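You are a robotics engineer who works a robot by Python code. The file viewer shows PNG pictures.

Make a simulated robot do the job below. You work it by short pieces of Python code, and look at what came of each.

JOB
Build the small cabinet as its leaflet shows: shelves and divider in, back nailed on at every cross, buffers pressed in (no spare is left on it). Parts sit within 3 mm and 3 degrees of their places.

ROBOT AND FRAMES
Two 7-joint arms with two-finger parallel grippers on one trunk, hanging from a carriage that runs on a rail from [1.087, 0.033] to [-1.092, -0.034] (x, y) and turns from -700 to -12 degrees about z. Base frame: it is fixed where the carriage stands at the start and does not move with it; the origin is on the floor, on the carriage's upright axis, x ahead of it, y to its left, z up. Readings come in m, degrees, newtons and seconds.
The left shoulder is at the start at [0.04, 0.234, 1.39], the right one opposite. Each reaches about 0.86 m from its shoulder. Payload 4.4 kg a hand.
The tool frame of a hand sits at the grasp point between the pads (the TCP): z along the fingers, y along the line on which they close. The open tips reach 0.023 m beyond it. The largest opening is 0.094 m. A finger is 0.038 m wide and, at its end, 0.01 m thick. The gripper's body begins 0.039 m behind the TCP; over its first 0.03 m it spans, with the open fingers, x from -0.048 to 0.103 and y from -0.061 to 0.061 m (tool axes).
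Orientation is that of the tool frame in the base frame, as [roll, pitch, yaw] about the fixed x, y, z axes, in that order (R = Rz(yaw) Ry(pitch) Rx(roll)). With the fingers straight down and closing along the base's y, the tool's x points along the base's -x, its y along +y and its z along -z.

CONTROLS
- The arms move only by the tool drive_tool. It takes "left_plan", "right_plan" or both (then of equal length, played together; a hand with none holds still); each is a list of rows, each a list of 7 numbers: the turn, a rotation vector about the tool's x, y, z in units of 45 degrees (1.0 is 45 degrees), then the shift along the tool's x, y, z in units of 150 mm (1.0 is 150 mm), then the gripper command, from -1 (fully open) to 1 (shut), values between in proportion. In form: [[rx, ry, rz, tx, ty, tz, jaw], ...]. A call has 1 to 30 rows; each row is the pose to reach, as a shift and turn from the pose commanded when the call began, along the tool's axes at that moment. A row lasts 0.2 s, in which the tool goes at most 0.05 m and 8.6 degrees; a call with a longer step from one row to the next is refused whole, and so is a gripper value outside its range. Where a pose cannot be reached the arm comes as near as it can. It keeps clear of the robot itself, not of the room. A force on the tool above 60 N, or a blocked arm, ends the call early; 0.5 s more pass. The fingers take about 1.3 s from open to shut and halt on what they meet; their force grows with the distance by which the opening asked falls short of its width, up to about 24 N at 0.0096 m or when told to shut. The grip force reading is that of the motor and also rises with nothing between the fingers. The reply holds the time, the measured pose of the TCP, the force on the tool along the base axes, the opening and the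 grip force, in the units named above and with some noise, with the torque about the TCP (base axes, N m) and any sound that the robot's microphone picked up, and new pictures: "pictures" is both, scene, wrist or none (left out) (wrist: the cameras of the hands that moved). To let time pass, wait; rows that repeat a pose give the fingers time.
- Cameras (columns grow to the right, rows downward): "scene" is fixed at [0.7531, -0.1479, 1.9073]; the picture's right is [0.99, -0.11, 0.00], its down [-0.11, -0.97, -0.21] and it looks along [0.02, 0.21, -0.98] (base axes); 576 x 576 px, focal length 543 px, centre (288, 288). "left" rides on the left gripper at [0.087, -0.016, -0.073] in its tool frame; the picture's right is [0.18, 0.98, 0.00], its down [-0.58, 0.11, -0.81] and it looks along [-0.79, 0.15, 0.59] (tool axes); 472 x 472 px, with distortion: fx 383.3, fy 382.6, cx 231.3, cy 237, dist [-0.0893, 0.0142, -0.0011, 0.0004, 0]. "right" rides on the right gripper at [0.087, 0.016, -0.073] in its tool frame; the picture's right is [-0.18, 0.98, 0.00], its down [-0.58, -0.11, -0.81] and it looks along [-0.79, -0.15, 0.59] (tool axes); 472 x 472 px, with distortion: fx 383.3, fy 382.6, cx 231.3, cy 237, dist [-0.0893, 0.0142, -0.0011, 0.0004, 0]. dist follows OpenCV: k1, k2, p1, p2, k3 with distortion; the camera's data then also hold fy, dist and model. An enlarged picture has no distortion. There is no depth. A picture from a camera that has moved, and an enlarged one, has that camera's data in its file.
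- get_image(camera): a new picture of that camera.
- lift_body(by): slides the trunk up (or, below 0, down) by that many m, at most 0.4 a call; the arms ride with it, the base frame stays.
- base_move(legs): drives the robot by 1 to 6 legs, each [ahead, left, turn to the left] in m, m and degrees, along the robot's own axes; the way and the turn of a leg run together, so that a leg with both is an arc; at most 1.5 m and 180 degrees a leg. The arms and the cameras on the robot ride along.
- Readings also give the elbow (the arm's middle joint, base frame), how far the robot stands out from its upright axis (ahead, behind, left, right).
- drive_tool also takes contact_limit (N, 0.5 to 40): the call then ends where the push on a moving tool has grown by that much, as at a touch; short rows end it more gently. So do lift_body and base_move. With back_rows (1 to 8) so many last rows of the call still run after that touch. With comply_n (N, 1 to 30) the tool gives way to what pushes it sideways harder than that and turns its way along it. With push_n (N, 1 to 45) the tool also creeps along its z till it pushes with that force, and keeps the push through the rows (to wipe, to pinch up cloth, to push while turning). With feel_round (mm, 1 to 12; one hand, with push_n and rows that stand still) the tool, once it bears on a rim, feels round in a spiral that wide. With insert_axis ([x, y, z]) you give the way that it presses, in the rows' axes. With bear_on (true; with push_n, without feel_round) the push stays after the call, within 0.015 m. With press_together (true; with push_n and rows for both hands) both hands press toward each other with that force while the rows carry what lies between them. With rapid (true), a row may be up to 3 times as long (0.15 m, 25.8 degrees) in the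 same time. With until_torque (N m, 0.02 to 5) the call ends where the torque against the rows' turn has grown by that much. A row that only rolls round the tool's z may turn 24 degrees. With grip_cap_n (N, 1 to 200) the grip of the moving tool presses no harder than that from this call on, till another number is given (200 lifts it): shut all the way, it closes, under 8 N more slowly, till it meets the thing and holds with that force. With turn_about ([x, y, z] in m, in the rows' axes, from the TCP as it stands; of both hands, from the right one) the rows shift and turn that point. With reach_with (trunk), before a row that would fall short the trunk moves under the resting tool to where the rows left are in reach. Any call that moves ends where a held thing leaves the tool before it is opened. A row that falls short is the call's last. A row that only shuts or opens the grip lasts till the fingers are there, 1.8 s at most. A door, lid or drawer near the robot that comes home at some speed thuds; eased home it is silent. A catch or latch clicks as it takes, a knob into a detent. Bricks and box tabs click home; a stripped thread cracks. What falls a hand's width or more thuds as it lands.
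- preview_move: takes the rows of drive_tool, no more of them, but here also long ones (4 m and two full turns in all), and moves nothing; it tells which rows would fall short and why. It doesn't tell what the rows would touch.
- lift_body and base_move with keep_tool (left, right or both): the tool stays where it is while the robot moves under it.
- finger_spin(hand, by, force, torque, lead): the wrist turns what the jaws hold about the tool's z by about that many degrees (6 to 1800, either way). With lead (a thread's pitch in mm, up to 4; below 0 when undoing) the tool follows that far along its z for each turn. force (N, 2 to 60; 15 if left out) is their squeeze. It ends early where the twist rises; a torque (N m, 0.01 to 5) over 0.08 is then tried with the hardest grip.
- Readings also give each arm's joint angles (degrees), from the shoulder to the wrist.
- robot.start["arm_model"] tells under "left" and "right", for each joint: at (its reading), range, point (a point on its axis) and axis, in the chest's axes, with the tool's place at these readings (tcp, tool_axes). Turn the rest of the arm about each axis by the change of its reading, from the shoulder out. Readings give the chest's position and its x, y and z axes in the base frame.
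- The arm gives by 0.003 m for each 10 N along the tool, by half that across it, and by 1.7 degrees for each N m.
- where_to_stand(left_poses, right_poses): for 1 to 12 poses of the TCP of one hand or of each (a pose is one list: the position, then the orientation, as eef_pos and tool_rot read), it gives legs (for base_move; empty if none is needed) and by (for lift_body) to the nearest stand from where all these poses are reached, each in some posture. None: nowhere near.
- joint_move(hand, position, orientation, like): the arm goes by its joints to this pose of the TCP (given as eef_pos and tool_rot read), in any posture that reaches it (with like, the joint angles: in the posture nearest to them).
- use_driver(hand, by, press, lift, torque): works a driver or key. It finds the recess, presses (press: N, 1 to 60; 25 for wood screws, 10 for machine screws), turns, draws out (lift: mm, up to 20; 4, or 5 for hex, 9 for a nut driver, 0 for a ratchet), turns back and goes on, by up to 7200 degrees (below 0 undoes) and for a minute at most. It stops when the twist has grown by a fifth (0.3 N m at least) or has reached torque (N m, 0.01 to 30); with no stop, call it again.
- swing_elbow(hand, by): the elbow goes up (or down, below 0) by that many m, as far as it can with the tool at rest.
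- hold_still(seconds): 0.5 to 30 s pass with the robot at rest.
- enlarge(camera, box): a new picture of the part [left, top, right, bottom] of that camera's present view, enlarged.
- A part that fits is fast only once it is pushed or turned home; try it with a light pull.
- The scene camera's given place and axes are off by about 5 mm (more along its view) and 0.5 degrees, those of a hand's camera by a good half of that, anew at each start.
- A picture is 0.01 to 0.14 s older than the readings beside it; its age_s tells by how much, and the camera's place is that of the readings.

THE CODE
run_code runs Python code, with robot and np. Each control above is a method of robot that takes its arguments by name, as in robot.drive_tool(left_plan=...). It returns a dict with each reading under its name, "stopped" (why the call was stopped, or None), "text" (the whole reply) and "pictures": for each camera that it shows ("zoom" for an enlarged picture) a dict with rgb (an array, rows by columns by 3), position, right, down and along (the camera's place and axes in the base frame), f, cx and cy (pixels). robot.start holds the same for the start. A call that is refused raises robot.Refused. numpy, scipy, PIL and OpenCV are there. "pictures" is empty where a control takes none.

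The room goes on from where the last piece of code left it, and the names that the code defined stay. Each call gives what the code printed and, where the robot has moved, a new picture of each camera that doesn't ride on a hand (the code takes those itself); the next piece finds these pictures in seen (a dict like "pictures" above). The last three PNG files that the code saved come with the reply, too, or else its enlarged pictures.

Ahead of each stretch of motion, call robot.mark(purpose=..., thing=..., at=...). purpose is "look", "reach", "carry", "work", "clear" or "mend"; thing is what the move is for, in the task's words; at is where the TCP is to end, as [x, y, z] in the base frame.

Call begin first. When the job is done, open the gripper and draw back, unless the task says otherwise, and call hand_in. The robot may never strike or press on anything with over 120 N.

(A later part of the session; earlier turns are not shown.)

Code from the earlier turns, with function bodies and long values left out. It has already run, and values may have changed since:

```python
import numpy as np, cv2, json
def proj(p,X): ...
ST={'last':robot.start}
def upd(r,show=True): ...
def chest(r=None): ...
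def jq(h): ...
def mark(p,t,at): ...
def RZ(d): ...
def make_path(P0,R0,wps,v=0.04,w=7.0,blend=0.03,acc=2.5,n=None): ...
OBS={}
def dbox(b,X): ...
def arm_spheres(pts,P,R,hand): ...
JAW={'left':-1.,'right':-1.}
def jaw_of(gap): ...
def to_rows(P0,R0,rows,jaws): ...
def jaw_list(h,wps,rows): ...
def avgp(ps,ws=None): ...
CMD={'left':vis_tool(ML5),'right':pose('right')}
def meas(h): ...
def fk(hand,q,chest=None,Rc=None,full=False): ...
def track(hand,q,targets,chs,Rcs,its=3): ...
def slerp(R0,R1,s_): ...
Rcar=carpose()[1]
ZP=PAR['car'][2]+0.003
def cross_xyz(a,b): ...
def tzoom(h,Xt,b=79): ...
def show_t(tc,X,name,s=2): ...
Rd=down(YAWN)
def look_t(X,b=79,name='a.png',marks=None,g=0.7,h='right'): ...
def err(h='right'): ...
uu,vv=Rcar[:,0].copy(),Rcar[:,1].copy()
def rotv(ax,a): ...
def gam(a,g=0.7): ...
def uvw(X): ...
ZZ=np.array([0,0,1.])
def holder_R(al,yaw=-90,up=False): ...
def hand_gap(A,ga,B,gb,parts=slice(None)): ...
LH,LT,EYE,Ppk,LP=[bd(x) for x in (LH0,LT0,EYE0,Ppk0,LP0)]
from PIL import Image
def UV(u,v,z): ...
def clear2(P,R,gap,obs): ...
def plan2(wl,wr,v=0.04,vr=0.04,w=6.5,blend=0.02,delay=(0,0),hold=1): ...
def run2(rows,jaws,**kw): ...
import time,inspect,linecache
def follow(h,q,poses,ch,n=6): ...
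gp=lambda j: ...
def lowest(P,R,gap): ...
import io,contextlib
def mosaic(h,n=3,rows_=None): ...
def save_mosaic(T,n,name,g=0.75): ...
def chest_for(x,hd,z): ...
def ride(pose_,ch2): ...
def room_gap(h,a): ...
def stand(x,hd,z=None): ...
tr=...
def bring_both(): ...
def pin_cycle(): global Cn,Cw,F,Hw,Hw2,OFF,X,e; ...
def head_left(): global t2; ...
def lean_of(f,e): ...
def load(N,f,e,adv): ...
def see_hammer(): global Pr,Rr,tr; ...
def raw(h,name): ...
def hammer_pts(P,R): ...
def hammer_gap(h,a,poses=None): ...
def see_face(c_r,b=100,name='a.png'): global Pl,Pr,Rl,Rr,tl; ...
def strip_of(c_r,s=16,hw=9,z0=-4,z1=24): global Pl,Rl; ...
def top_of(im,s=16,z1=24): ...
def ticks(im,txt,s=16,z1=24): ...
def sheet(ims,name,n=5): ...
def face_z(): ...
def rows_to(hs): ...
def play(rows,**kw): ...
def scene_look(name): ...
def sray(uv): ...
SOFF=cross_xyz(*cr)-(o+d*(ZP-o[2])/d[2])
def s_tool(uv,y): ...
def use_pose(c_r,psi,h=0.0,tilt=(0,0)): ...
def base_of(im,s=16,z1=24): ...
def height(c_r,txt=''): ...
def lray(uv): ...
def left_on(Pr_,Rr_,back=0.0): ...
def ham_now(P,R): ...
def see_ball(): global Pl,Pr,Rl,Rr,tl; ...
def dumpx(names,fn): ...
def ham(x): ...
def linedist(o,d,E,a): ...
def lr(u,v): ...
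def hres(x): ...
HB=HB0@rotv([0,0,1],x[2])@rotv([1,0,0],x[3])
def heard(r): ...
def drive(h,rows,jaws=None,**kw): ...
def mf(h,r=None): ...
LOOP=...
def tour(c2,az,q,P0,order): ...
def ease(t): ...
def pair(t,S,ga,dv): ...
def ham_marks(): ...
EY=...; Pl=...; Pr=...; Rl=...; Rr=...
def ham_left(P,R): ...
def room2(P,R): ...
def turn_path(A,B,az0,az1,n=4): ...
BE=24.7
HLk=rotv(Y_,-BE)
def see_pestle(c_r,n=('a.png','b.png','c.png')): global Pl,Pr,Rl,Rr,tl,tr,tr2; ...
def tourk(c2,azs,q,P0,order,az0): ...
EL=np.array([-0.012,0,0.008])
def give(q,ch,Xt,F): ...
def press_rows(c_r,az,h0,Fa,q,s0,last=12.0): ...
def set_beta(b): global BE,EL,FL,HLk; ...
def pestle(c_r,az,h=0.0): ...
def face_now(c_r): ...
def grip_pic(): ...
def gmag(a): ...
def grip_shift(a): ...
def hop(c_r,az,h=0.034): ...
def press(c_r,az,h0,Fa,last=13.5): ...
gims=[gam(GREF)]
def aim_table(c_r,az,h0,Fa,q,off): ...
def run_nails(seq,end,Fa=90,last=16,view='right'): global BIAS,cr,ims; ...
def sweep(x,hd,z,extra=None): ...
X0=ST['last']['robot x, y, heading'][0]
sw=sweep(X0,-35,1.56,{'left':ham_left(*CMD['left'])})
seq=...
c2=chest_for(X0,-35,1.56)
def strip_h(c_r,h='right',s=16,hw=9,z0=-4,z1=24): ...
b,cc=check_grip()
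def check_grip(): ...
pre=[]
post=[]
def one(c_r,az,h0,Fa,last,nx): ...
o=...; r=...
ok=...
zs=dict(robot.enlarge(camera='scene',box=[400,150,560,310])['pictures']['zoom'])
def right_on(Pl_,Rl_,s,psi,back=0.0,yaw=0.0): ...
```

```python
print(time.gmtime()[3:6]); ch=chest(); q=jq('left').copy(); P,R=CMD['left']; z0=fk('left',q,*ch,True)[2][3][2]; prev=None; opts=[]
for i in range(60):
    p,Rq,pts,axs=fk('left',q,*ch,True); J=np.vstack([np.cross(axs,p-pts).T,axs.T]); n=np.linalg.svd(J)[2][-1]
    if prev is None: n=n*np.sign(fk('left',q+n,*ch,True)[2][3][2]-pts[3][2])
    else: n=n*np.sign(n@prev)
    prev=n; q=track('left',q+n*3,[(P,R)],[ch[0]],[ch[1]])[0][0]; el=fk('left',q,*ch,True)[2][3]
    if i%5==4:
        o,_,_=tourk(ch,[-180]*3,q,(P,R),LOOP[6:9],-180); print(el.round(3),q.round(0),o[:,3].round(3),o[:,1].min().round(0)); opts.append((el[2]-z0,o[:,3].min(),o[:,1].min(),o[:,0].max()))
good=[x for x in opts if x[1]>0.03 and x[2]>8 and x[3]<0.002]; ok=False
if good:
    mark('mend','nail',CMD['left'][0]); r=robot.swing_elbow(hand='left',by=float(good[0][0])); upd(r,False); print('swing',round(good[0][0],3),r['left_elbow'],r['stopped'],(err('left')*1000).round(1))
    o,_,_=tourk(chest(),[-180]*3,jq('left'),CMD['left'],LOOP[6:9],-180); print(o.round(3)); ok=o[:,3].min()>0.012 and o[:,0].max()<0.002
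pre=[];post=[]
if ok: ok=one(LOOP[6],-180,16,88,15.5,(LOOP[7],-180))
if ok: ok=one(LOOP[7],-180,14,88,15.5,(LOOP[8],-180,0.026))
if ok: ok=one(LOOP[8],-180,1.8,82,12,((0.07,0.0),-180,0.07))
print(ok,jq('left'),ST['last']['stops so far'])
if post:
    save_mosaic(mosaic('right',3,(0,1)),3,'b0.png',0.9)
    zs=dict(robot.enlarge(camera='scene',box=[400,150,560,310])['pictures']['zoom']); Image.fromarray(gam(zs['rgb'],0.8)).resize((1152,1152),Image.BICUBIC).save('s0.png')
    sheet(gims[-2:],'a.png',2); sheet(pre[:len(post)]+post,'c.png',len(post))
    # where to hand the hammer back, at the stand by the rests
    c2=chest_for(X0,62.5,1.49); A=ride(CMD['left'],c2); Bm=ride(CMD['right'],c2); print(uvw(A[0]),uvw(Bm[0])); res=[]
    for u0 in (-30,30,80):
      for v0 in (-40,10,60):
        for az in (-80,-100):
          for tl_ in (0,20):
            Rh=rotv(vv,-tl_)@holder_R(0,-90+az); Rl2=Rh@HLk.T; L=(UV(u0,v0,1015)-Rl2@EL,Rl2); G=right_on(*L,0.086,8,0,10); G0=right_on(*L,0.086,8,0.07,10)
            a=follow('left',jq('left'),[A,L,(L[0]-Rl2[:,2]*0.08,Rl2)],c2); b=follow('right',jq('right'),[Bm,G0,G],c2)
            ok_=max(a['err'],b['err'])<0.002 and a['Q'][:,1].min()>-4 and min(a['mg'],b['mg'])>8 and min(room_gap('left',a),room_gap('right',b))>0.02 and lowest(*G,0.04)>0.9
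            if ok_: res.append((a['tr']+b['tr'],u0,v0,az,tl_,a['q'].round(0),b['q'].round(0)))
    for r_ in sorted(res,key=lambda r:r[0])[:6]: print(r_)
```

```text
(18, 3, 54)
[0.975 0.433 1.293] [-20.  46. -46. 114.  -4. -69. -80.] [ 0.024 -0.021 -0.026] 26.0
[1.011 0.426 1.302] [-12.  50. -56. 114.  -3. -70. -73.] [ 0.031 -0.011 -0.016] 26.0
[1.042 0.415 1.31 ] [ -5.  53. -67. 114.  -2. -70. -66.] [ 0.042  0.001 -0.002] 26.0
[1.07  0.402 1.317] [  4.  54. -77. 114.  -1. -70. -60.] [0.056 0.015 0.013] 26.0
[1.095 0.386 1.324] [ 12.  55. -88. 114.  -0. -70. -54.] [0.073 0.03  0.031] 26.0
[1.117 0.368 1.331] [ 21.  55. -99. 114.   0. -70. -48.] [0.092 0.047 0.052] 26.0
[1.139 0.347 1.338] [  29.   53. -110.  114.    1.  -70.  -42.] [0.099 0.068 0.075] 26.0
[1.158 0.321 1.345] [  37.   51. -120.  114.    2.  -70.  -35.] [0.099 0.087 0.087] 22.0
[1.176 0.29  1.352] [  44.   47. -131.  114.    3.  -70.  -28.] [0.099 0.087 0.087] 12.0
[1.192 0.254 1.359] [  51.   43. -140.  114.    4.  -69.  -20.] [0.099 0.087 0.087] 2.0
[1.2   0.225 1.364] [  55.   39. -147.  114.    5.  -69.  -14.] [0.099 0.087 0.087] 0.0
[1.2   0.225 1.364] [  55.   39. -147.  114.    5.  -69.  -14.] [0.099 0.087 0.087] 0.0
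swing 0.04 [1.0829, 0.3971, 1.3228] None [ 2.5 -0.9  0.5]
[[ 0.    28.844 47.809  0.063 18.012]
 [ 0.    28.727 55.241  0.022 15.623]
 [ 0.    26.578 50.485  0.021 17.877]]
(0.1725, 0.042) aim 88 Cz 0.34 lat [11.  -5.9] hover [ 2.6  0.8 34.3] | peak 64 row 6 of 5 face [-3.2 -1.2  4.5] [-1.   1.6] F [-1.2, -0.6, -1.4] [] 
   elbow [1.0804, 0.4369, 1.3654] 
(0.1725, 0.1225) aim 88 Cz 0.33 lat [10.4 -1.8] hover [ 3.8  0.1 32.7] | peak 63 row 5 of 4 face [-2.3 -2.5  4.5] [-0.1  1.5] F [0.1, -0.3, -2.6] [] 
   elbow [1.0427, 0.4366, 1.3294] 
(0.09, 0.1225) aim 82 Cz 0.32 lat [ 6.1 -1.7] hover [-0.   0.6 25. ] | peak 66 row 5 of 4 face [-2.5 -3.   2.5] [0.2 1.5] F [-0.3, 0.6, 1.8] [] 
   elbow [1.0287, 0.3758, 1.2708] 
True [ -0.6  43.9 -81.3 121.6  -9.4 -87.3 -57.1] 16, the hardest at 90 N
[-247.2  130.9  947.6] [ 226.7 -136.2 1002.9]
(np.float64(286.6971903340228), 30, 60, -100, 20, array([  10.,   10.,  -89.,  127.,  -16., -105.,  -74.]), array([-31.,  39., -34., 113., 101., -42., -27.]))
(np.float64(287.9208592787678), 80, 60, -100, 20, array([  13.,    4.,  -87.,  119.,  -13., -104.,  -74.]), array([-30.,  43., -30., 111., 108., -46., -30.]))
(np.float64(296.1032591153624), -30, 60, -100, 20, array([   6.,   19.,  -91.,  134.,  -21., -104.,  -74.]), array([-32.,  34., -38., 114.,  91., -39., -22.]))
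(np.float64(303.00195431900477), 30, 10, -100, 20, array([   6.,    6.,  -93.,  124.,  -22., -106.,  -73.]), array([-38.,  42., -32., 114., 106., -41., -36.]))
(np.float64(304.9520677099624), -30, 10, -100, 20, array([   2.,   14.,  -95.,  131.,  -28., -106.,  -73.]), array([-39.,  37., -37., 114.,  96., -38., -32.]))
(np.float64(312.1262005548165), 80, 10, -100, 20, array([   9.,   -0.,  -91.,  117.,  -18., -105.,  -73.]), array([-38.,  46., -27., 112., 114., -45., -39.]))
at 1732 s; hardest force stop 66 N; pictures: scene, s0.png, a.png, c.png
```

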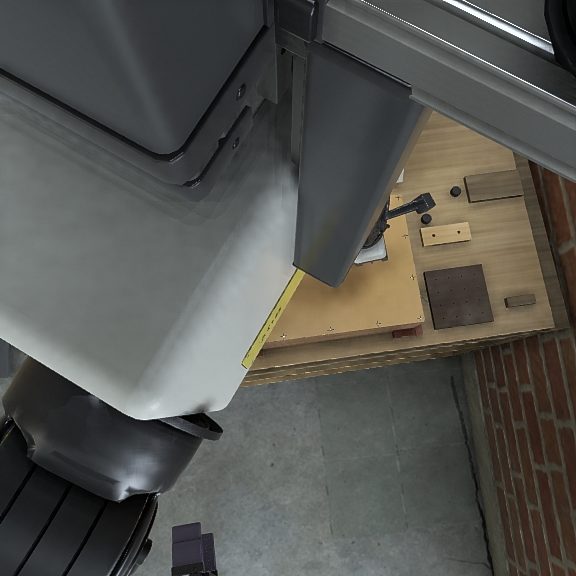

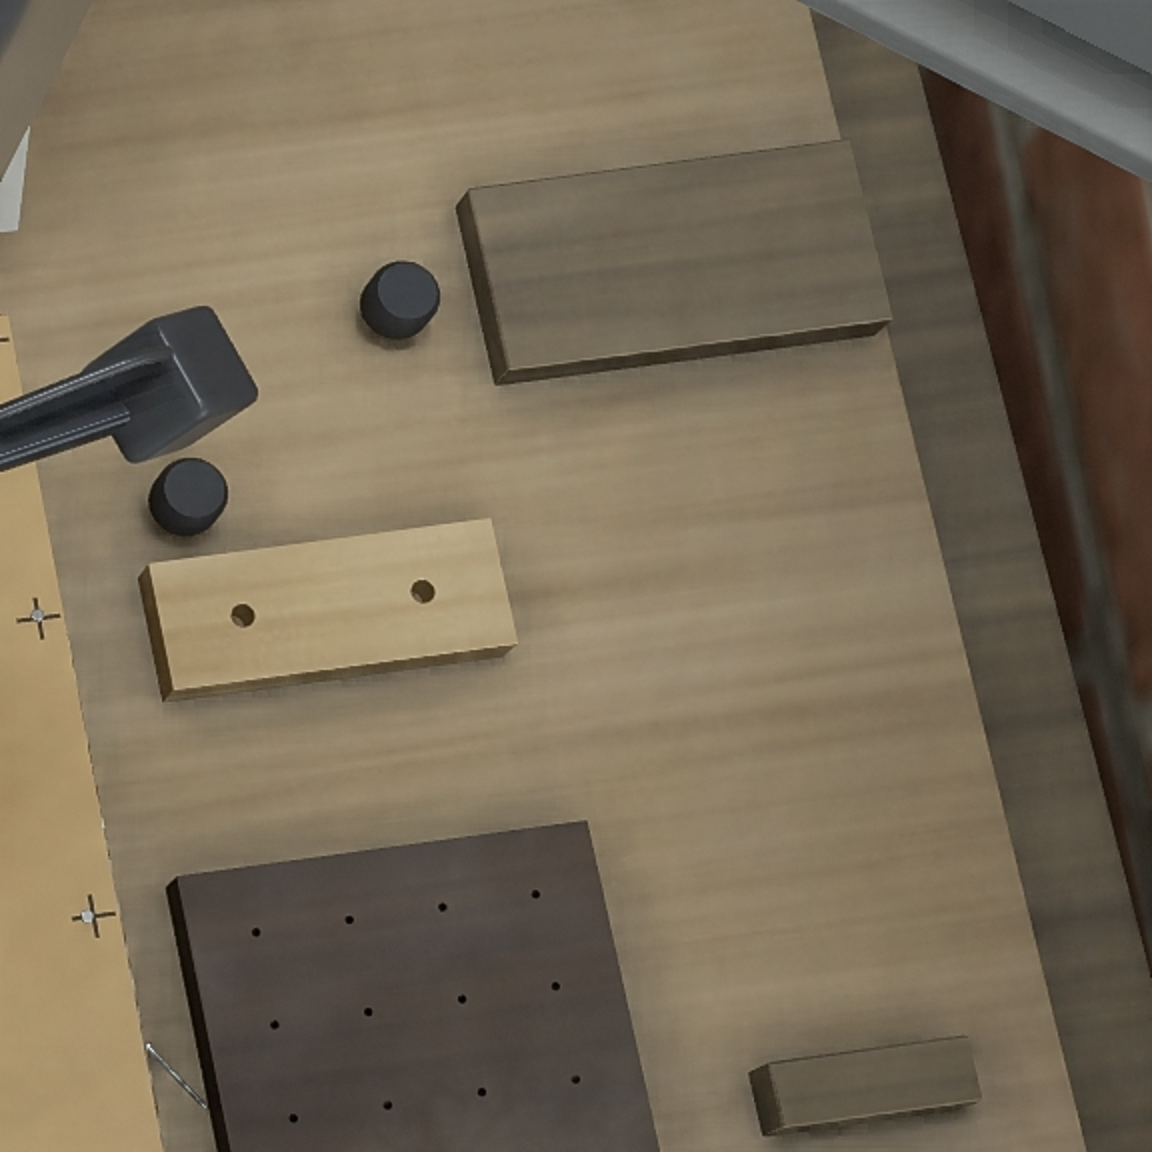

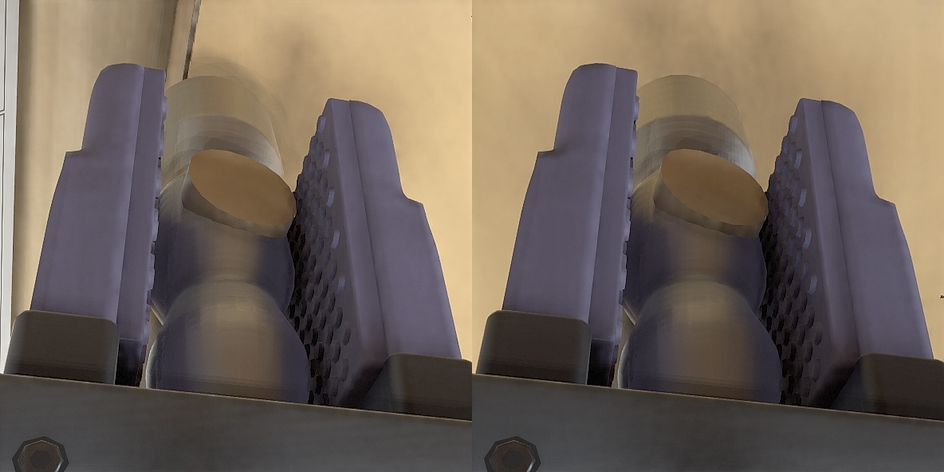

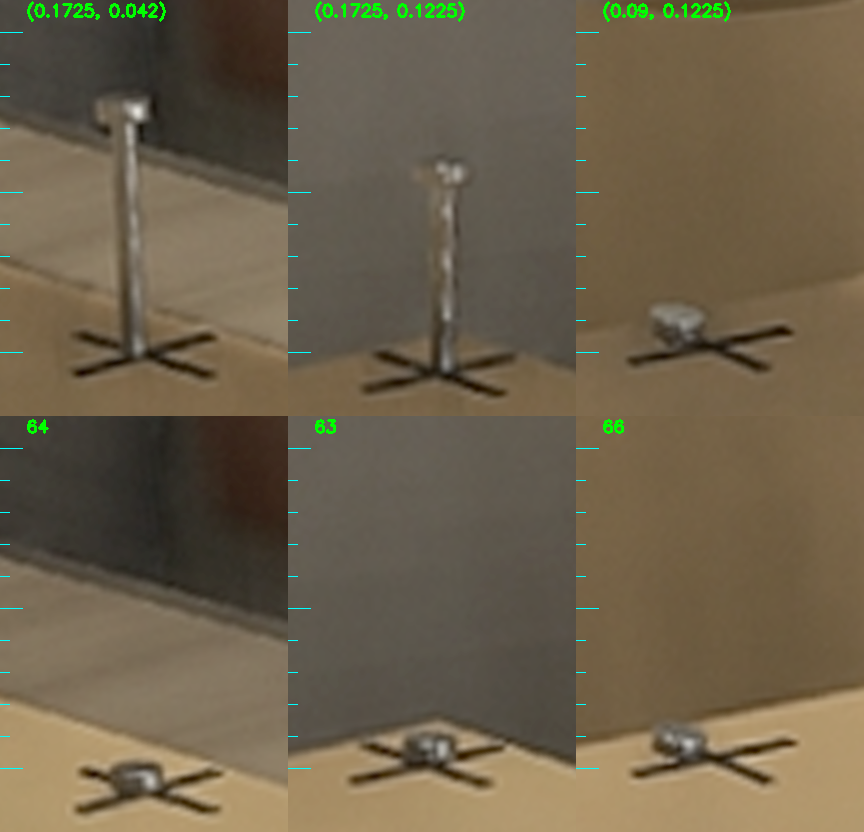

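View /workdir/runs/start0/pics/000_scene.png

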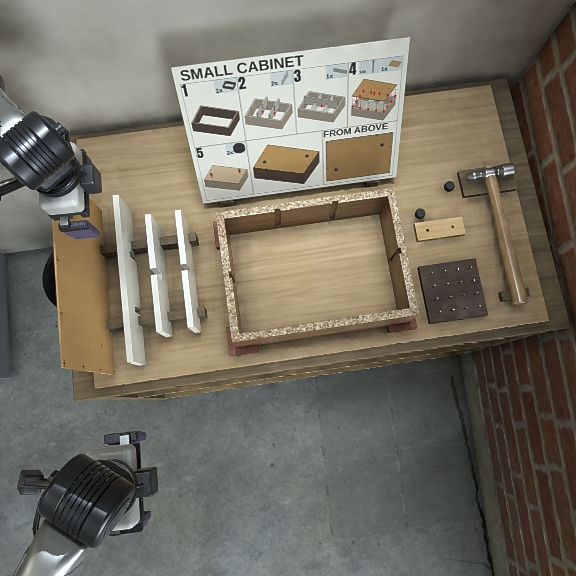

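View /workdir/runs/start0/pics/006_zoom.png

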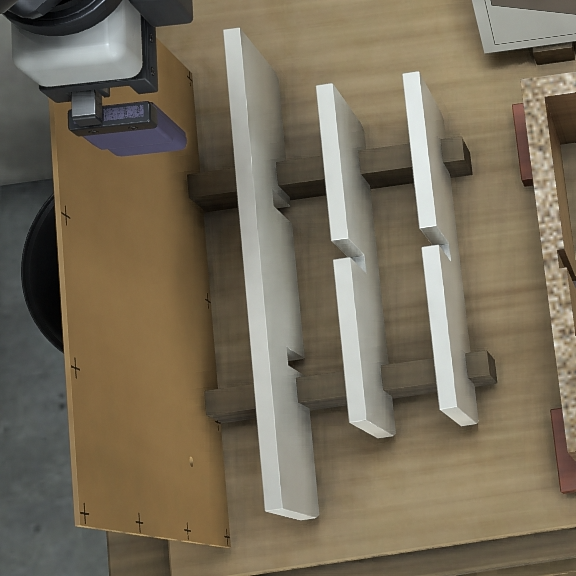

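View /workdir/runs/start0/b0.png

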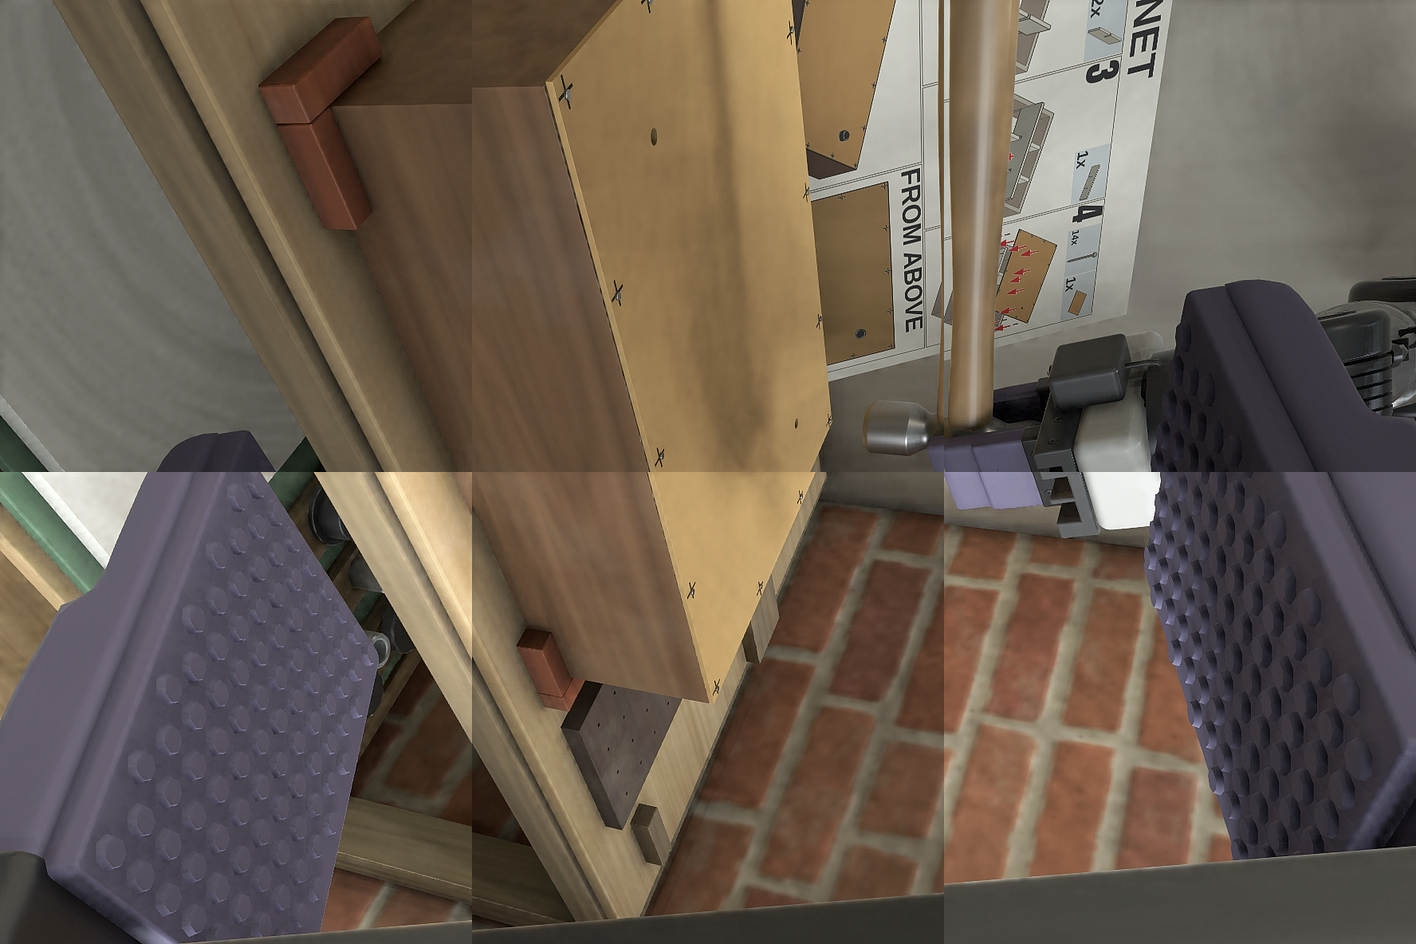

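```python
print(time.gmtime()[3:6]); set_beta(17.1); OBS['nails']=(OBS['nails'][0]*[1,1,0]+[0,0,0.87],OBS['nails'][1],np.array([0.18,0.13,0.017]))
X0=ST['last']['robot x, y, heading'][0]; c2=chest_for(X0,62.5,1.49); ch=chest(); Rh=rotv(vv,-20)@holder_R(0,-190); Rl2=Rh@HLk.T; L=(UV(40,45,1015)-Rl2@EL,Rl2)
Lp=(ch[0]+ch[1]@c2[1].T@(L[0]-c2[0]),ch[1]@c2[1].T@L[1]); Lm=CMD['left']; wl=[(Lm[0]*0.7+Lp[0]*0.3+ZZ*0.015,slerp(Lm[1],Lp[1],0.25)),Lp]
a=follow('left',jq('left'),[Lm]+wl,ch); rows=make_path(*Lm,wl,0.03,4.5,0.03); pv=robot.preview_move(left_plan=to_rows(*Lm,rows,[1.0]*len(rows)))['text']
hm=min(clear2(*CMD['right'],0.094,{'h':ham_left(*x[:2])})['h'][0] for x in rows); print(uvw(Lp[0]),a['q'].round(0),round(room_gap('left',a),3),hm,min(ham_left(*x[:2])[:,2].min() for x in rows).round(3),len(rows),pv[:100])
def see_handle(yaw=10):
    global Pl,Rl,Pr,Rr,tr,zs
    Pl,Rl=avgp(list(meas('left'))); Pr,Rr=avgp(list(meas('right'))); Rh=Rl@HLk@rotv([0,0,1],yaw); E=Pl+Rl@EL; W=[E-Rh[:,0]*s for s in (0,0.05,0.086,0.12,0.2,0.29)]; mk=[Rr.T@(x-Pr) for x in W]
    tr=look_t(mk[2],330,'a.png',marks=mk); print('right marks',(proj(tr,mk)*2+.5).round(0).tolist(),(mk[2]*1000).round(1))
    ps=robot.get_image(camera='scene')['pictures']['scene']; uv=proj(ps,[x-SOFF for x in W]); u,v=uv[-1]; b=[int(u-72),int(v-100),int(u+72),int(v+44)]; zs=dict(robot.enlarge(camera='scene',box=b)['pictures']['zoom']); show_t(zs,[x-SOFF for x in W],'b.png'); print('scene marks',(proj(zs,[x-SOFF for x in W])*2+.5).round(0).tolist())
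    raw('left','c.png')
if pv.startswith('every') and hm>40 and room_gap('left',a)>0.02:
    mark('carry','hammer',L[0]); r=drive('left',rows); print(r['stopped'],jq('left')); sw=sweep(X0,62.5,chest()[0][2],{'left':ham_left(*CMD['left'])}); print(sw)
    if not r['stopped'] and min(v[0] for v in sw.values())>0.025:
        stand(X0,62.0,1.49); print(uvw(CMD['left'][0]),uvw(CMD['right'][0])); ch=chest()
        G=right_on(*CMD['left'],0.088,8,0,10); G0=right_on(*CMD['left'],0.088,8,0.05,10); G1=right_on(*CMD['left'],0.088,8,0.09,10); wr=[G1+(jaw_of(0.046),),G0]
        b=follow('right',jq('right'),[CMD['right'],G1,G0,G],ch); rows=make_path(*CMD['right'],wr,0.025,6,0.015); jaws=jaw_list('right',wr,rows); rows+=[rows[-1]]*2; jaws+=[jaws[-1]]*2
        hg=min(hand_gap(CMD['left'],0.025,x[:2],gp(j)) for x,j in zip(rows,jaws)); hm=min(clear2(x[0],x[1],gp(j),{'h':ham_left(*CMD['left'])})['h'][0] for x,j in zip(rows,jaws)); pv=robot.preview_move(right_plan=to_rows(*CMD['right'],rows,jaws))['text']
        print(b['q'].round(0),round(room_gap('right',b),3),round(hg,3),hm,min(lowest(x[0],x[1],0.094) for x in rows).round(3),pv[:80])
        if pv.startswith('every') and hg>0.012 and hm>15 and room_gap('right',b)>0.02: mark('reach','hammer',G[0]); r=drive('right',rows,jaws); print(r['stopped'],mf('left'),mf('right'))
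        see_handle()
```

```text
(18, 6, 4)
[ -51.4 -264.7 1098. ] [ 11.   9. -87. 112. -14. -91. -71.] 0.097 176.0 0.968 13 every row is in reach
None [ 11.1   8.5 -87.8 111.3 -14.4 -91.1 -70.8]
{'wall': (0.131, 'left', 'elbow'), 'brick': (0.098, 'right', 'wrist'), 'leaflet': (0.097, 'left', 'elbow'), 'nails': (0.145, 'left', 'hammer')}
base [0.7071, 0.0237, 60.0] None
chest [0.7106 0.0218 1.49  ] None
[  40.6   36.1 1023.6] [ 221.6 -157.8  998. ]
[-33.  41. -33. 112. 104. -42. -31.] 0.108 0.024 24.4 0.935 every row is in reach
None [ 0.2  -0.08 -4.39] [ 0.13 -0.23 -0.06]
right marks [[537.0, 631.0], [505.0, 482.0], [471.0, 319.0], [421.0, 85.0], [56.0, -1634.0], [1576.0, 5526.0]] [-1.1  0.2 57.4]
scene marks [[889.0, -523.0], [837.0, -300.0], [799.0, -138.0], [762.0, 16.0], [677.0, 382.0], [578.0, 801.0]]
at 1743 s; pictures: scene, a.png, b.png, c.png
```

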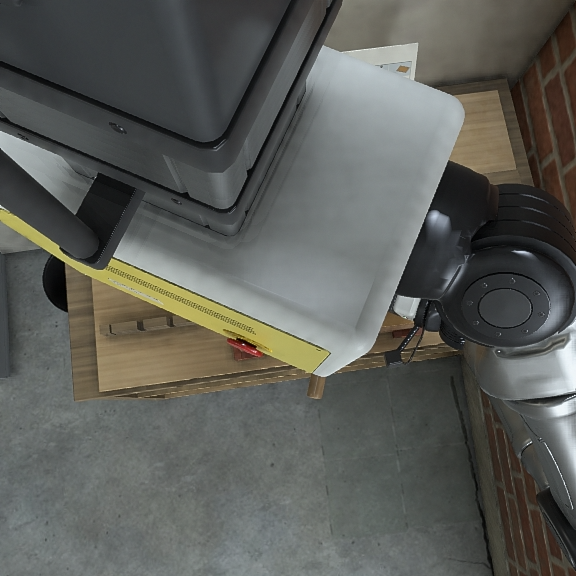

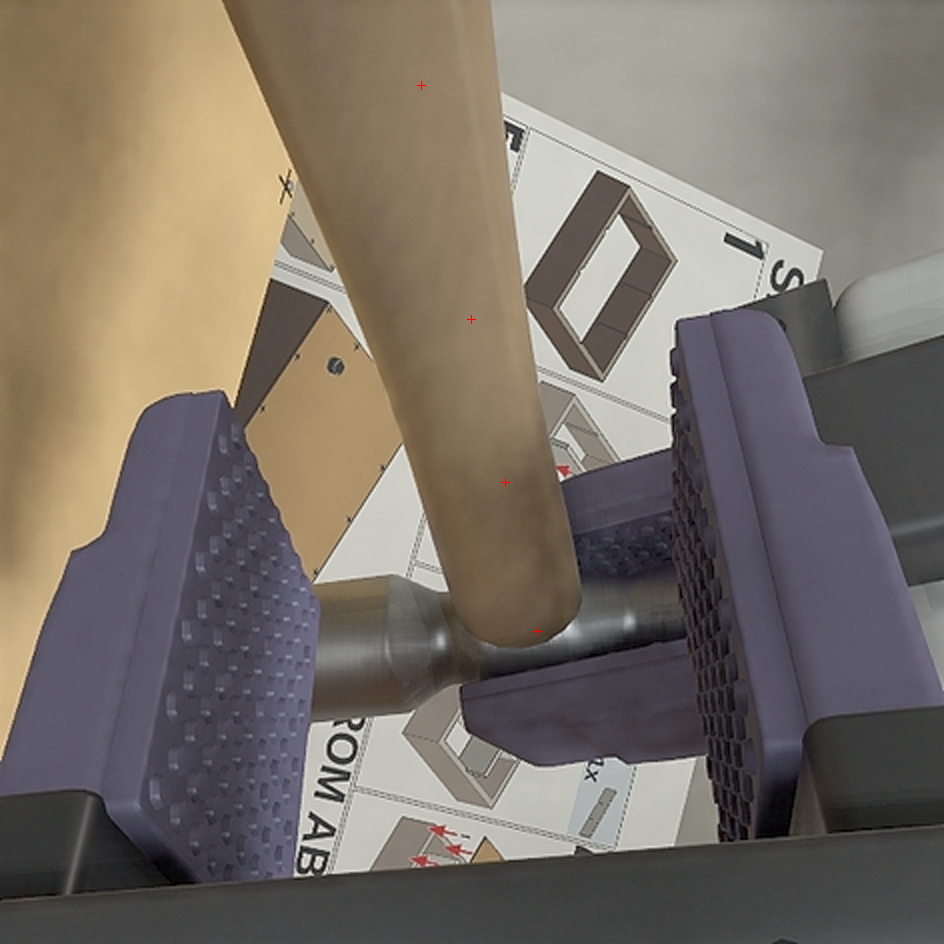

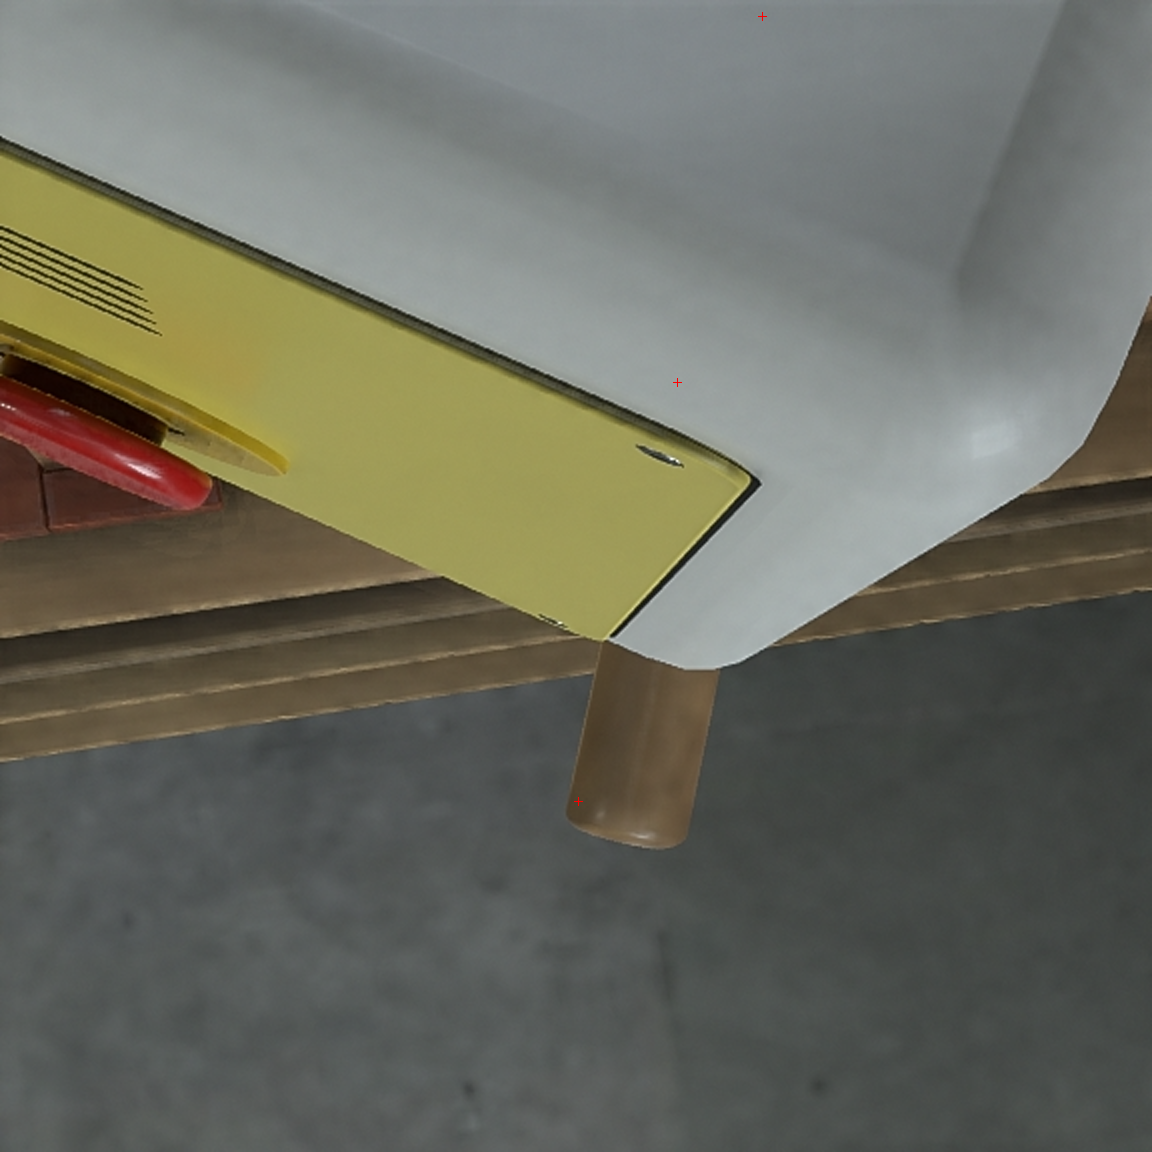

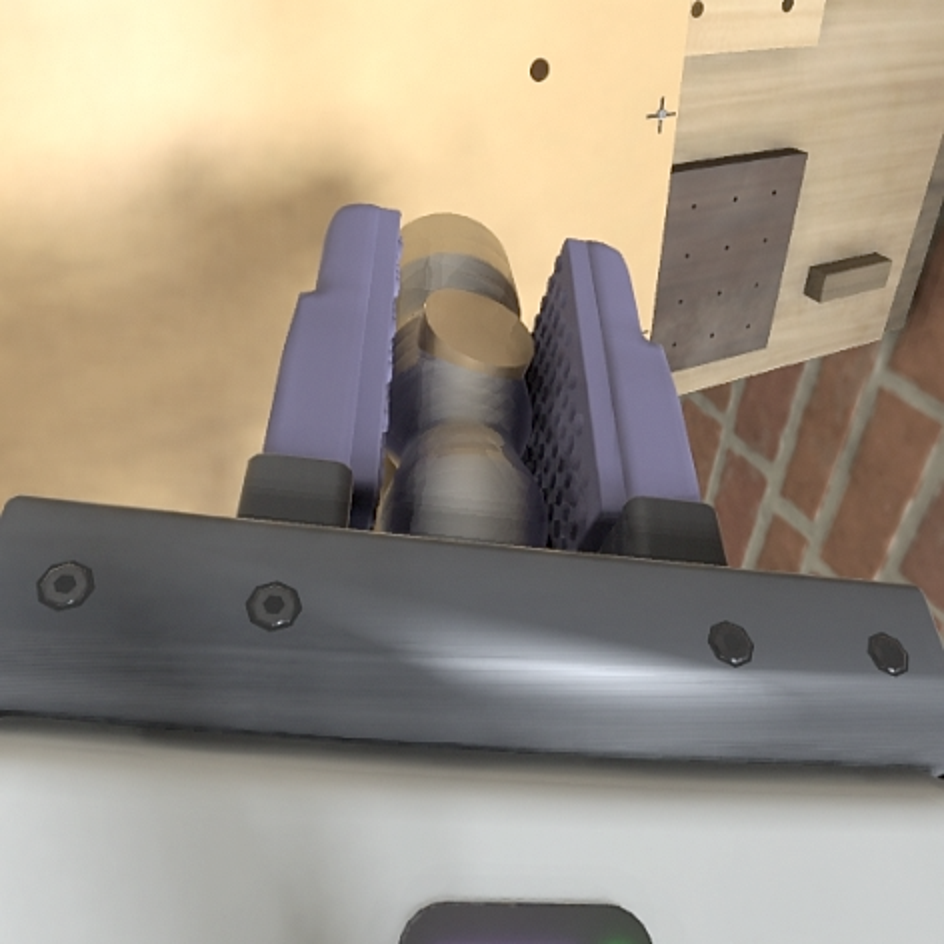

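```python
print(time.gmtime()[3:6]); Pl,Rl=avgp(list(meas('left'))); Pr,Rr=avgp(list(meas('right'))); G=right_on(Pl,Rl,0.087,8,0,7.8); G=(G[0]-G[1][:,1]*0.0033,G[1]@rotv([0,0,1],-1.0)); ch=chest()
Pc,Rc=CMD['right']; T=(G[0]+(Pc-Pr)*0.5,G[1]); print('gap',round(hand_gap((Pl,Rl),0.025,G,0.04),4)); mark('reach','hammer',G[0])
rows=make_path(Pc,Rc,[T],0.014,5,0.005); r=drive('right',rows+[rows[-1]],list(np.linspace(JAW['right'],jaw_of(0.038),len(rows)))+[jaw_of(0.038)]); print(r['stopped'],mf('left'),mf('right')); raw('right','r0.png')
def put_pose(dz=0.0,du=0.005): R=np.c_[vv,ZZ,uu]@HB.T; return EYE+uu*du+ZZ*dz-R@EY,R
def see_held(name):
    global Pr,Rr,tr
    Pr,Rr=avgp(list(meas('right'))); mk=[EY-HB[:,0]*s for s in (0.06,0.087,0.11,0.13)]; tr=look_t(mk[1],330,name,marks=mk); print('marks',(proj(tr,mk)*2+.5).round(0).tolist(),'M',(Rr.T@np.array(ST['last']['right_wrist_torque'])).round(3),mf('right'),ST['last']['right_finger_gap'])
if not r['stopped'] and np.linalg.norm(mf('right'))<4:
    r=drive('right',[CMD['right']]*2,[1.0]*2,grip_cap_n=200); print('right shut',r['right_finger_gap'],mf('left'),mf('right'))
    Pl,Rl=avgp(list(meas('left'))); Pr,Rr=avgp(list(meas('right'))); H=Rr.T@Rl@HLk@rotv([0,0,1],7.8); xh=H[:,0]*[1,0,1]; xh/=np.linalg.norm(xh); HB=np.c_[xh,np.cross([0,-1.,0],xh),[0,-1.,0]]; EY=(Rr.T@(Pl+Rl@EL-Pr))*[1,0,1]; print('EY',(EY*1000).round(1),xh.round(3))
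    see_held('a.png')
    if 0.02<r['right_finger_gap']<0.031:
        Lm,Rm_=CMD['left'],CMD['right']; Rw=holder_R(33,-90+0); Pw=UV(-130,5,885+45)-Rw@np.array([0.019,0,0.023]); U=put_pose(0.14)
        wl=[(Lm[0]-Lm[1][:,2]*0.012,Lm[1],jaw_of(0.06)),(Lm[0]-Lm[1][:,2]*0.075,Lm[1],jaw_of(0.07)),(Lm[0]*0.4+Pw*0.6+ZZ*0.075,slerp(Lm[1],Rw,0.55),-1.0),(Pw,Rw)]
        wr=[(Rm_[0]+uu*0.09,slerp(Rm_[1],U[1],0.15)),(np.r_[(Rm_[0]*0.3+U[0]*0.7)[:2],1.0],slerp(Rm_[1],U[1],0.75)),U]
        fl=follow('left',jq('left'),[Lm]+[x[:2] for x in wl],ch); fr_=follow('right',jq('right'),[Rm_]+wr+[put_pose(0)],ch); print(fl['err'],fl['Q'][:,1].min(),fl['q'].round(0),round(room_gap('left',fl),3),fr_['err'],fr_['q'].round(0),round(room_gap('right',fr_),3),fr_['mg'])
        JL=JAW['left']; JAW['left']=jaw_of(0.05)
        with contextlib.redirect_stdout(io.StringIO()): rows,jaws=plan2(wl,wr,v=0.03,vr=0.028,w=6,blend=0.012,hold=2,delay=(0,5))
        JAW['left']=JL
        hg=min(hand_gap(a[:2],gp(ja),b[:2],0.025) for a,b,ja in zip(rows['left'],rows['right'],jaws['left'])); hm=[round(clear2(a[0],a[1],gp(ja),{'h':ham_now(*b[:2])})['h'][0]-12) for a,b,ja in zip(rows['left'],rows['right'],jaws['left'])]
        lo=min(ham_now(*b[:2])[:,2].min() for b in rows['right']); pv=robot.preview_move(**{h+'_plan':to_rows(*CMD[h],rows[h][1::2],jaws[h][1::2]) for h in rows})['text']; print(len(hm),round(hg,3),hm[:12],round(lo,3),pv[:150])
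        if pv.startswith('every') and hg>0.002 and min(hm[5:])>10 and lo>0.915 and fr_['err']<0.002 and room_gap('right',fr_)>0.015 and room_gap('left',fl)>0.02:
            mark('clear','hammer',Pw); r=drive('left',[CMD['left']]*3,[jaw_of(0.05)]*3); print('left open',r['left_finger_gap'],r['right_finger_gap'],mf('left'),mf('right'))
            mark('carry','hammer',put_pose()[0]); r=run2(rows,jaws); see_held('b.png'); print(jq('left'),jq('right'),(err()*1000).round(1))
            Pr,Rr=avgp(list(meas('right'))); W=[Pr+Rr@(EY-HB[:,0]*s) for s in (0,0.1,0.2,0.295)]; Pl,Rl=avgp(list(meas('left'))); mk=[Rl.T@(x-Pl) for x in W]; tl=look_t(mk[1],236,'c.png',marks=mk,h='left'); print((proj(tl,mk)*2+.5).round(0).tolist())
```

```text
(18, 7, 44)
gap 0.0112
None [-1.  -0.2 -4. ] [ 0.5  0.5 -0.9]
right shut 0.0237 [ 0.26  0.1  -5.22] [-0.27  0.18  0.43]
EY [-86.4   0.   19.6] [-0.99  -0.     0.142]
marks [[506.0, 589.0], [473.0, 477.0], [432.0, 339.0], [379.0, 162.0]] M [-0.018 -0.     0.009] [-0.27  0.18  0.43] 0.0237
2.8014034020267932e-09 7.95108439765106 [-30.  27. -56. 118. -14. -47.   4.] 0.119 2.703463541524263e-07 [ 17.  32. -43.  50.  52. -45. -28.] 0.056 30.413032983591663
26 0.02 [-17, 1, 19, 30, 26, 20, 22, 36, 58, 83, 109, 136] 0.939 every row is in reach
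left open 0.0495 0.0238 [ 0.19 -0.09 -1.15] [-0.09 -0.06  0.14]
None [0.1, -0.3, -0.2] [-0.5, 0.0, 0.1] 0.0944 0.0237 []
marks [[506.0, 589.0], [473.0, 477.0], [432.0, 339.0], [379.0, 162.0]] M [-0.023  0.149  0.014] [ 0.03 -0.04  0.02] 0.0237
[-31.   27.1 -54.8 118.  -13.5 -46.4   3.5] [ 11.7  48.4 -38.3  86.1  49.8 -62.2 -10.2] [-0.5  1.7 -0.1]
[[693.0, 496.0], [477.0, 472.0], [250.0, 446.0], [26.0, 421.0]]
at 1754 s; pictures: scene, a.png, b.png, c.png
```

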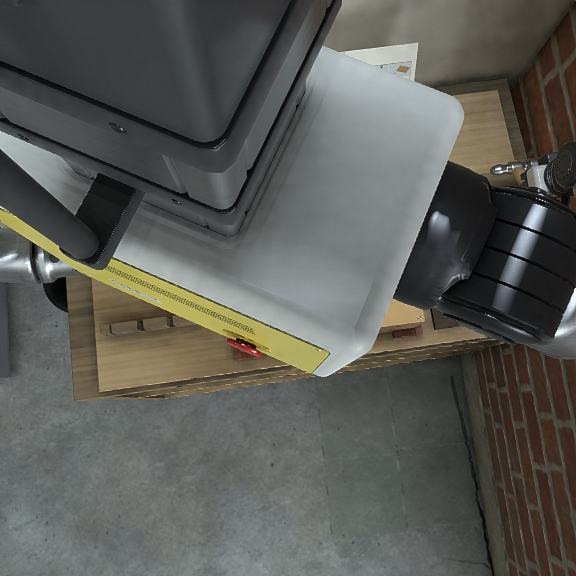

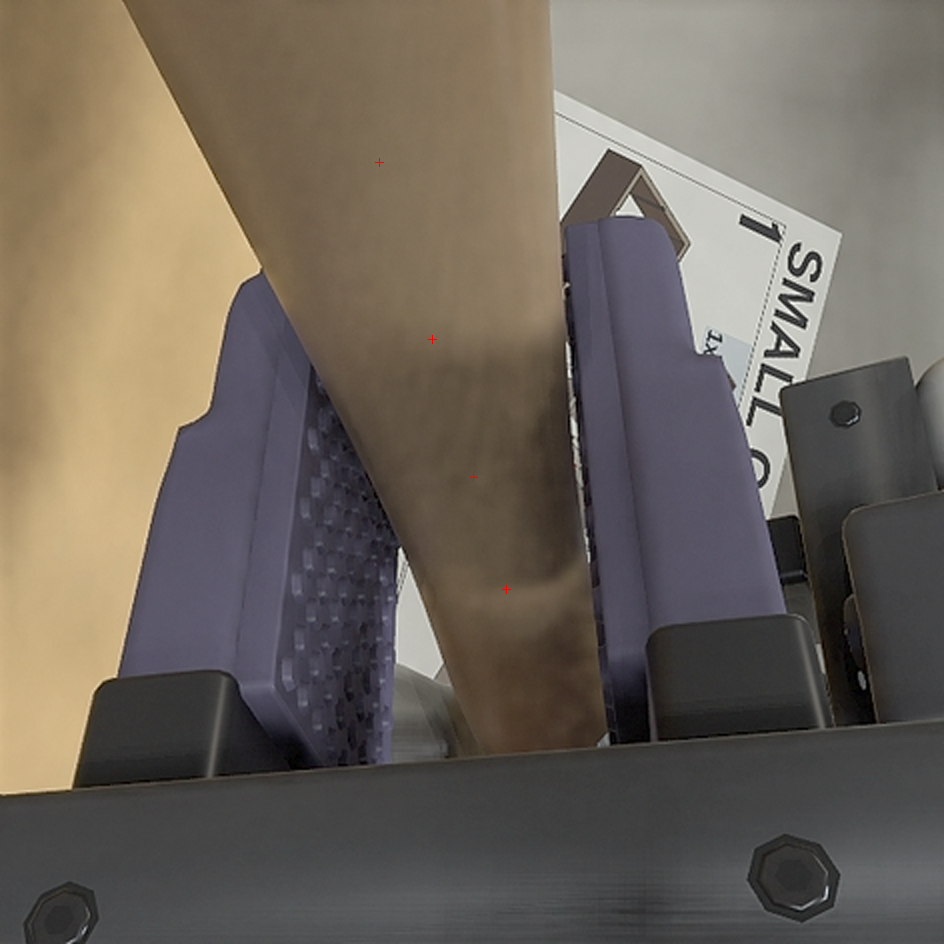

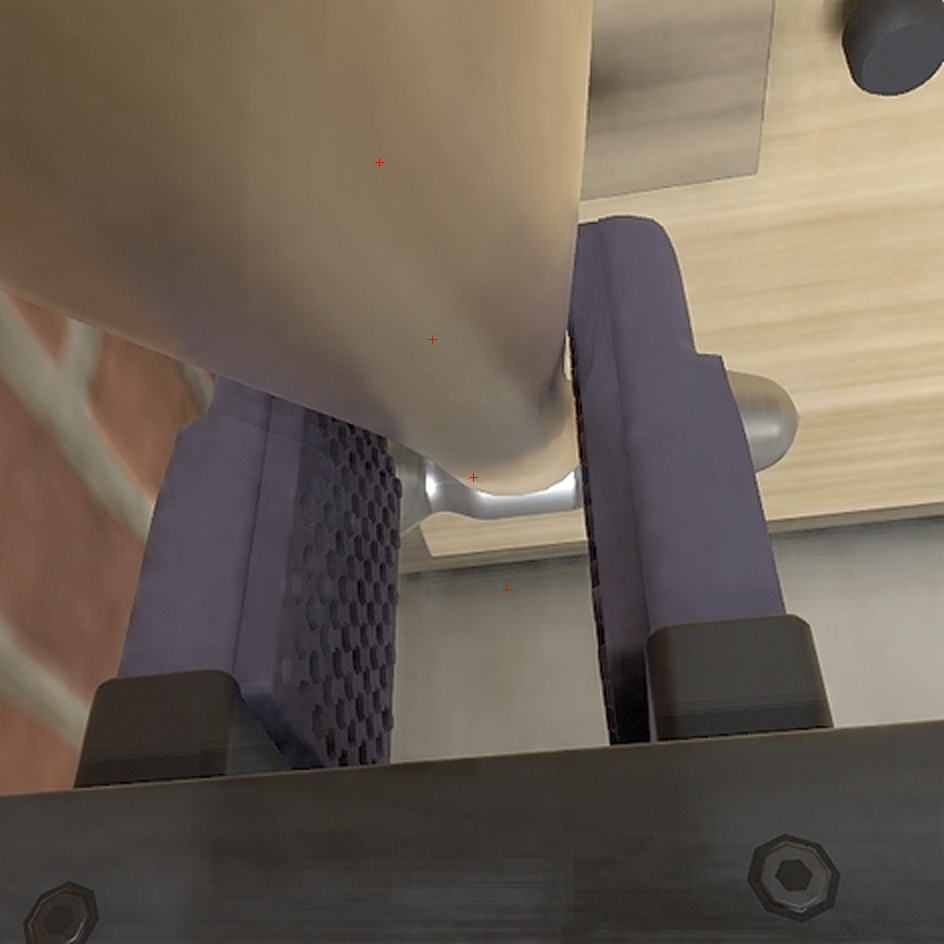

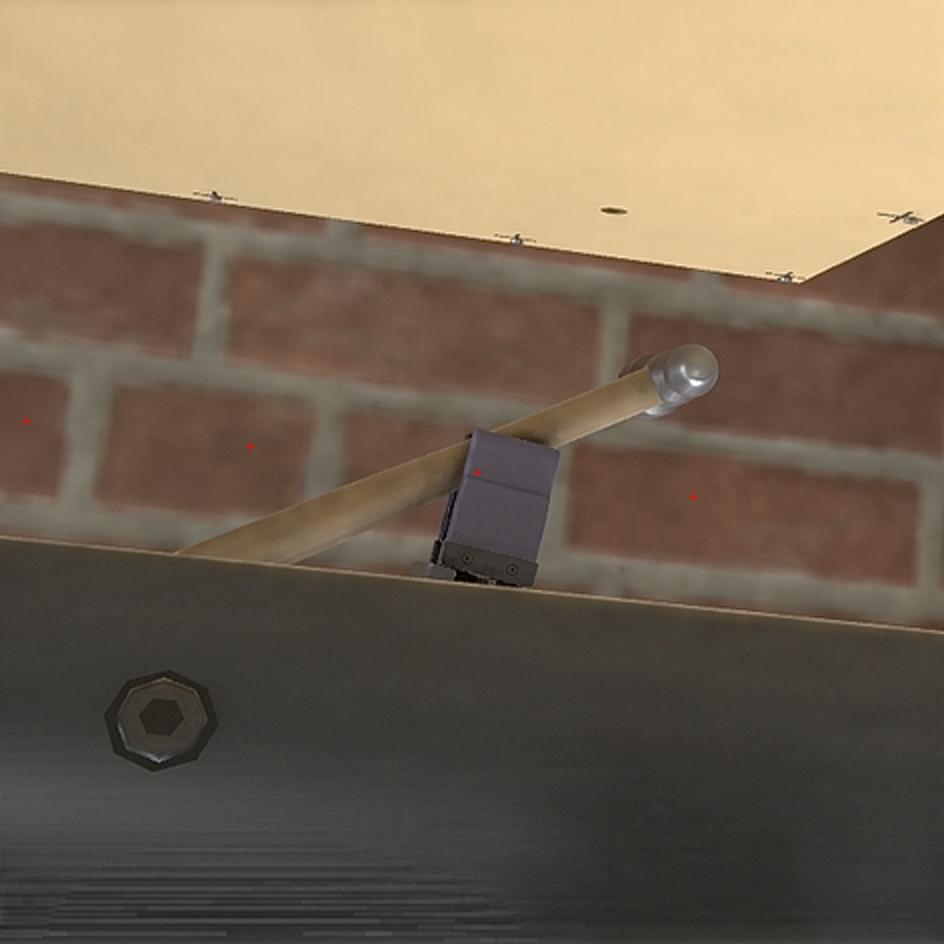

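```python
print(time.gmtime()[3:6]); d_=0.105; U=put_pose(0); off=CMD['right'][0]-avgp(list(meas('right')))[0]; off*=0.4
def arc(ph,dz=0.0): t=np.radians(ph); return U[0]+off+ZZ*(d_*np.sin(t)+dz)+vv*d_*(1-np.cos(t)),U[1]
rows=make_path(*CMD['right'],[arc(28,0.016)],0.02,5,0.005)[:-1]+[arc(28,0.015),arc(28,0.009),arc(28,0.004),arc(27.5),arc(24.5),arc(20),arc(15),arc(10),arc(6),arc(3.2),arc(1.6),arc(0.8),arc(0.8)]
mark('carry','hammer',U[0]); r=drive('right',rows); print(len(rows),r['stopped'],mf('right'),heard(r),r['right_finger_gap'],(err()*1000).round(1)); f0=mf('right')[2]; see_held('a0.png')
for i in range(3):
    if mf('right')[2]>5.5 or r['stopped']: break
    P,R=CMD['right']; r=drive('right',[(P-ZZ*0.0012,R)]*3); print(mf('right'),(Rr.T@np.array(r['right_wrist_torque'])).round(3),(avgp(list(meas('right')))[0]-U[0]).round(4))
    if (avgp(list(meas('right')))[0]-U[0])[2]<-0.0005: break
see_held('a.png')
BB={'A':UV(245,99,791),'B':UV(321,150,791)}
def down_R(yaw): return RZ(yaw)@Rd
if not r['stopped'] and 0.02<r['right_finger_gap']<0.03:
    P,R=CMD['right']; V=(UV(392,112,880),down_R(48)); mark('clear','hammer',V[0]); r=drive('right',[(P,R)]*2,[jaw_of(0.044)]*2); print('open',r['right_finger_gap'],mf('right'),heard(r))
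    rows=make_path(P,R,[(P+ZZ*0.04,R),(P*0.6+V[0]*0.4+ZZ*0.035,slerp(R,V[1],0.35)),V],0.02,6,0.01); a=follow('right',jq('right'),[(P,R),V,(BB['B']+ZZ*0.05,down_R(90)),(BB['B']+ZZ*0.015,down_R(90))],chest()); print(a['err'],a['q'].round(0),round(room_gap('right',a),3))
    r=drive('right',rows+[rows[-1]]*2); print(r['stopped'],mf('right'),heard(r))
    Pr,Rr=avgp(list(meas('right'))); VW={}
    for k_,n_ in (('A','r0.png'),('B','r1.png')):
        mk=[Rr.T@(BB[k_]+ZZ*z-Pr) for z in (0,-0.0195)]; VW[k_]=(look_t(mk[0]*0.6+mk[1]*0.4,100,n_,marks=mk,g=0.55),Pr,Rr); print(k_,(proj(VW[k_][0],mk)*2+.5).round(0).tolist())
    Image.fromarray(np.hstack([np.array(Image.open(n_)) for n_ in ('r0.png','r1.png')])).save('b.png'); raw('right','c.png')
```

```text
(18, 9, 37)
19 None [-1.  -0.4  3.4] [] 0.0237 [-1.5  1.3 -2.7]
marks [[506.0, 589.0], [473.0, 477.0], [432.0, 339.0], [379.0, 162.0]] M [0.134 0.004 0.02 ] [-1.  -0.4  3.4] 0.0237
[-2.86 -2.25  6.81] [0.175 0.065 0.034] [-0.0003  0.001   0.0044]
marks [[506.0, 589.0], [473.0, 477.0], [432.0, 339.0], [379.0, 162.0]] M [0.175 0.065 0.035] [-2.86 -2.25  6.81] 0.0237
open 0.044 [-0.33  0.18 -0.17] []
5.196512214448441e-09 [ 28.  26. -67.  53.  48. -52. -92.] 0.059
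None [0.25 0.16 0.06] []
A [[621.0, 575.0], [532.0, 375.0]]
B [[484.0, 573.0], [457.0, 359.0]]
at 1764 s; pictures: scene, r1.png, b.png, c.png
```

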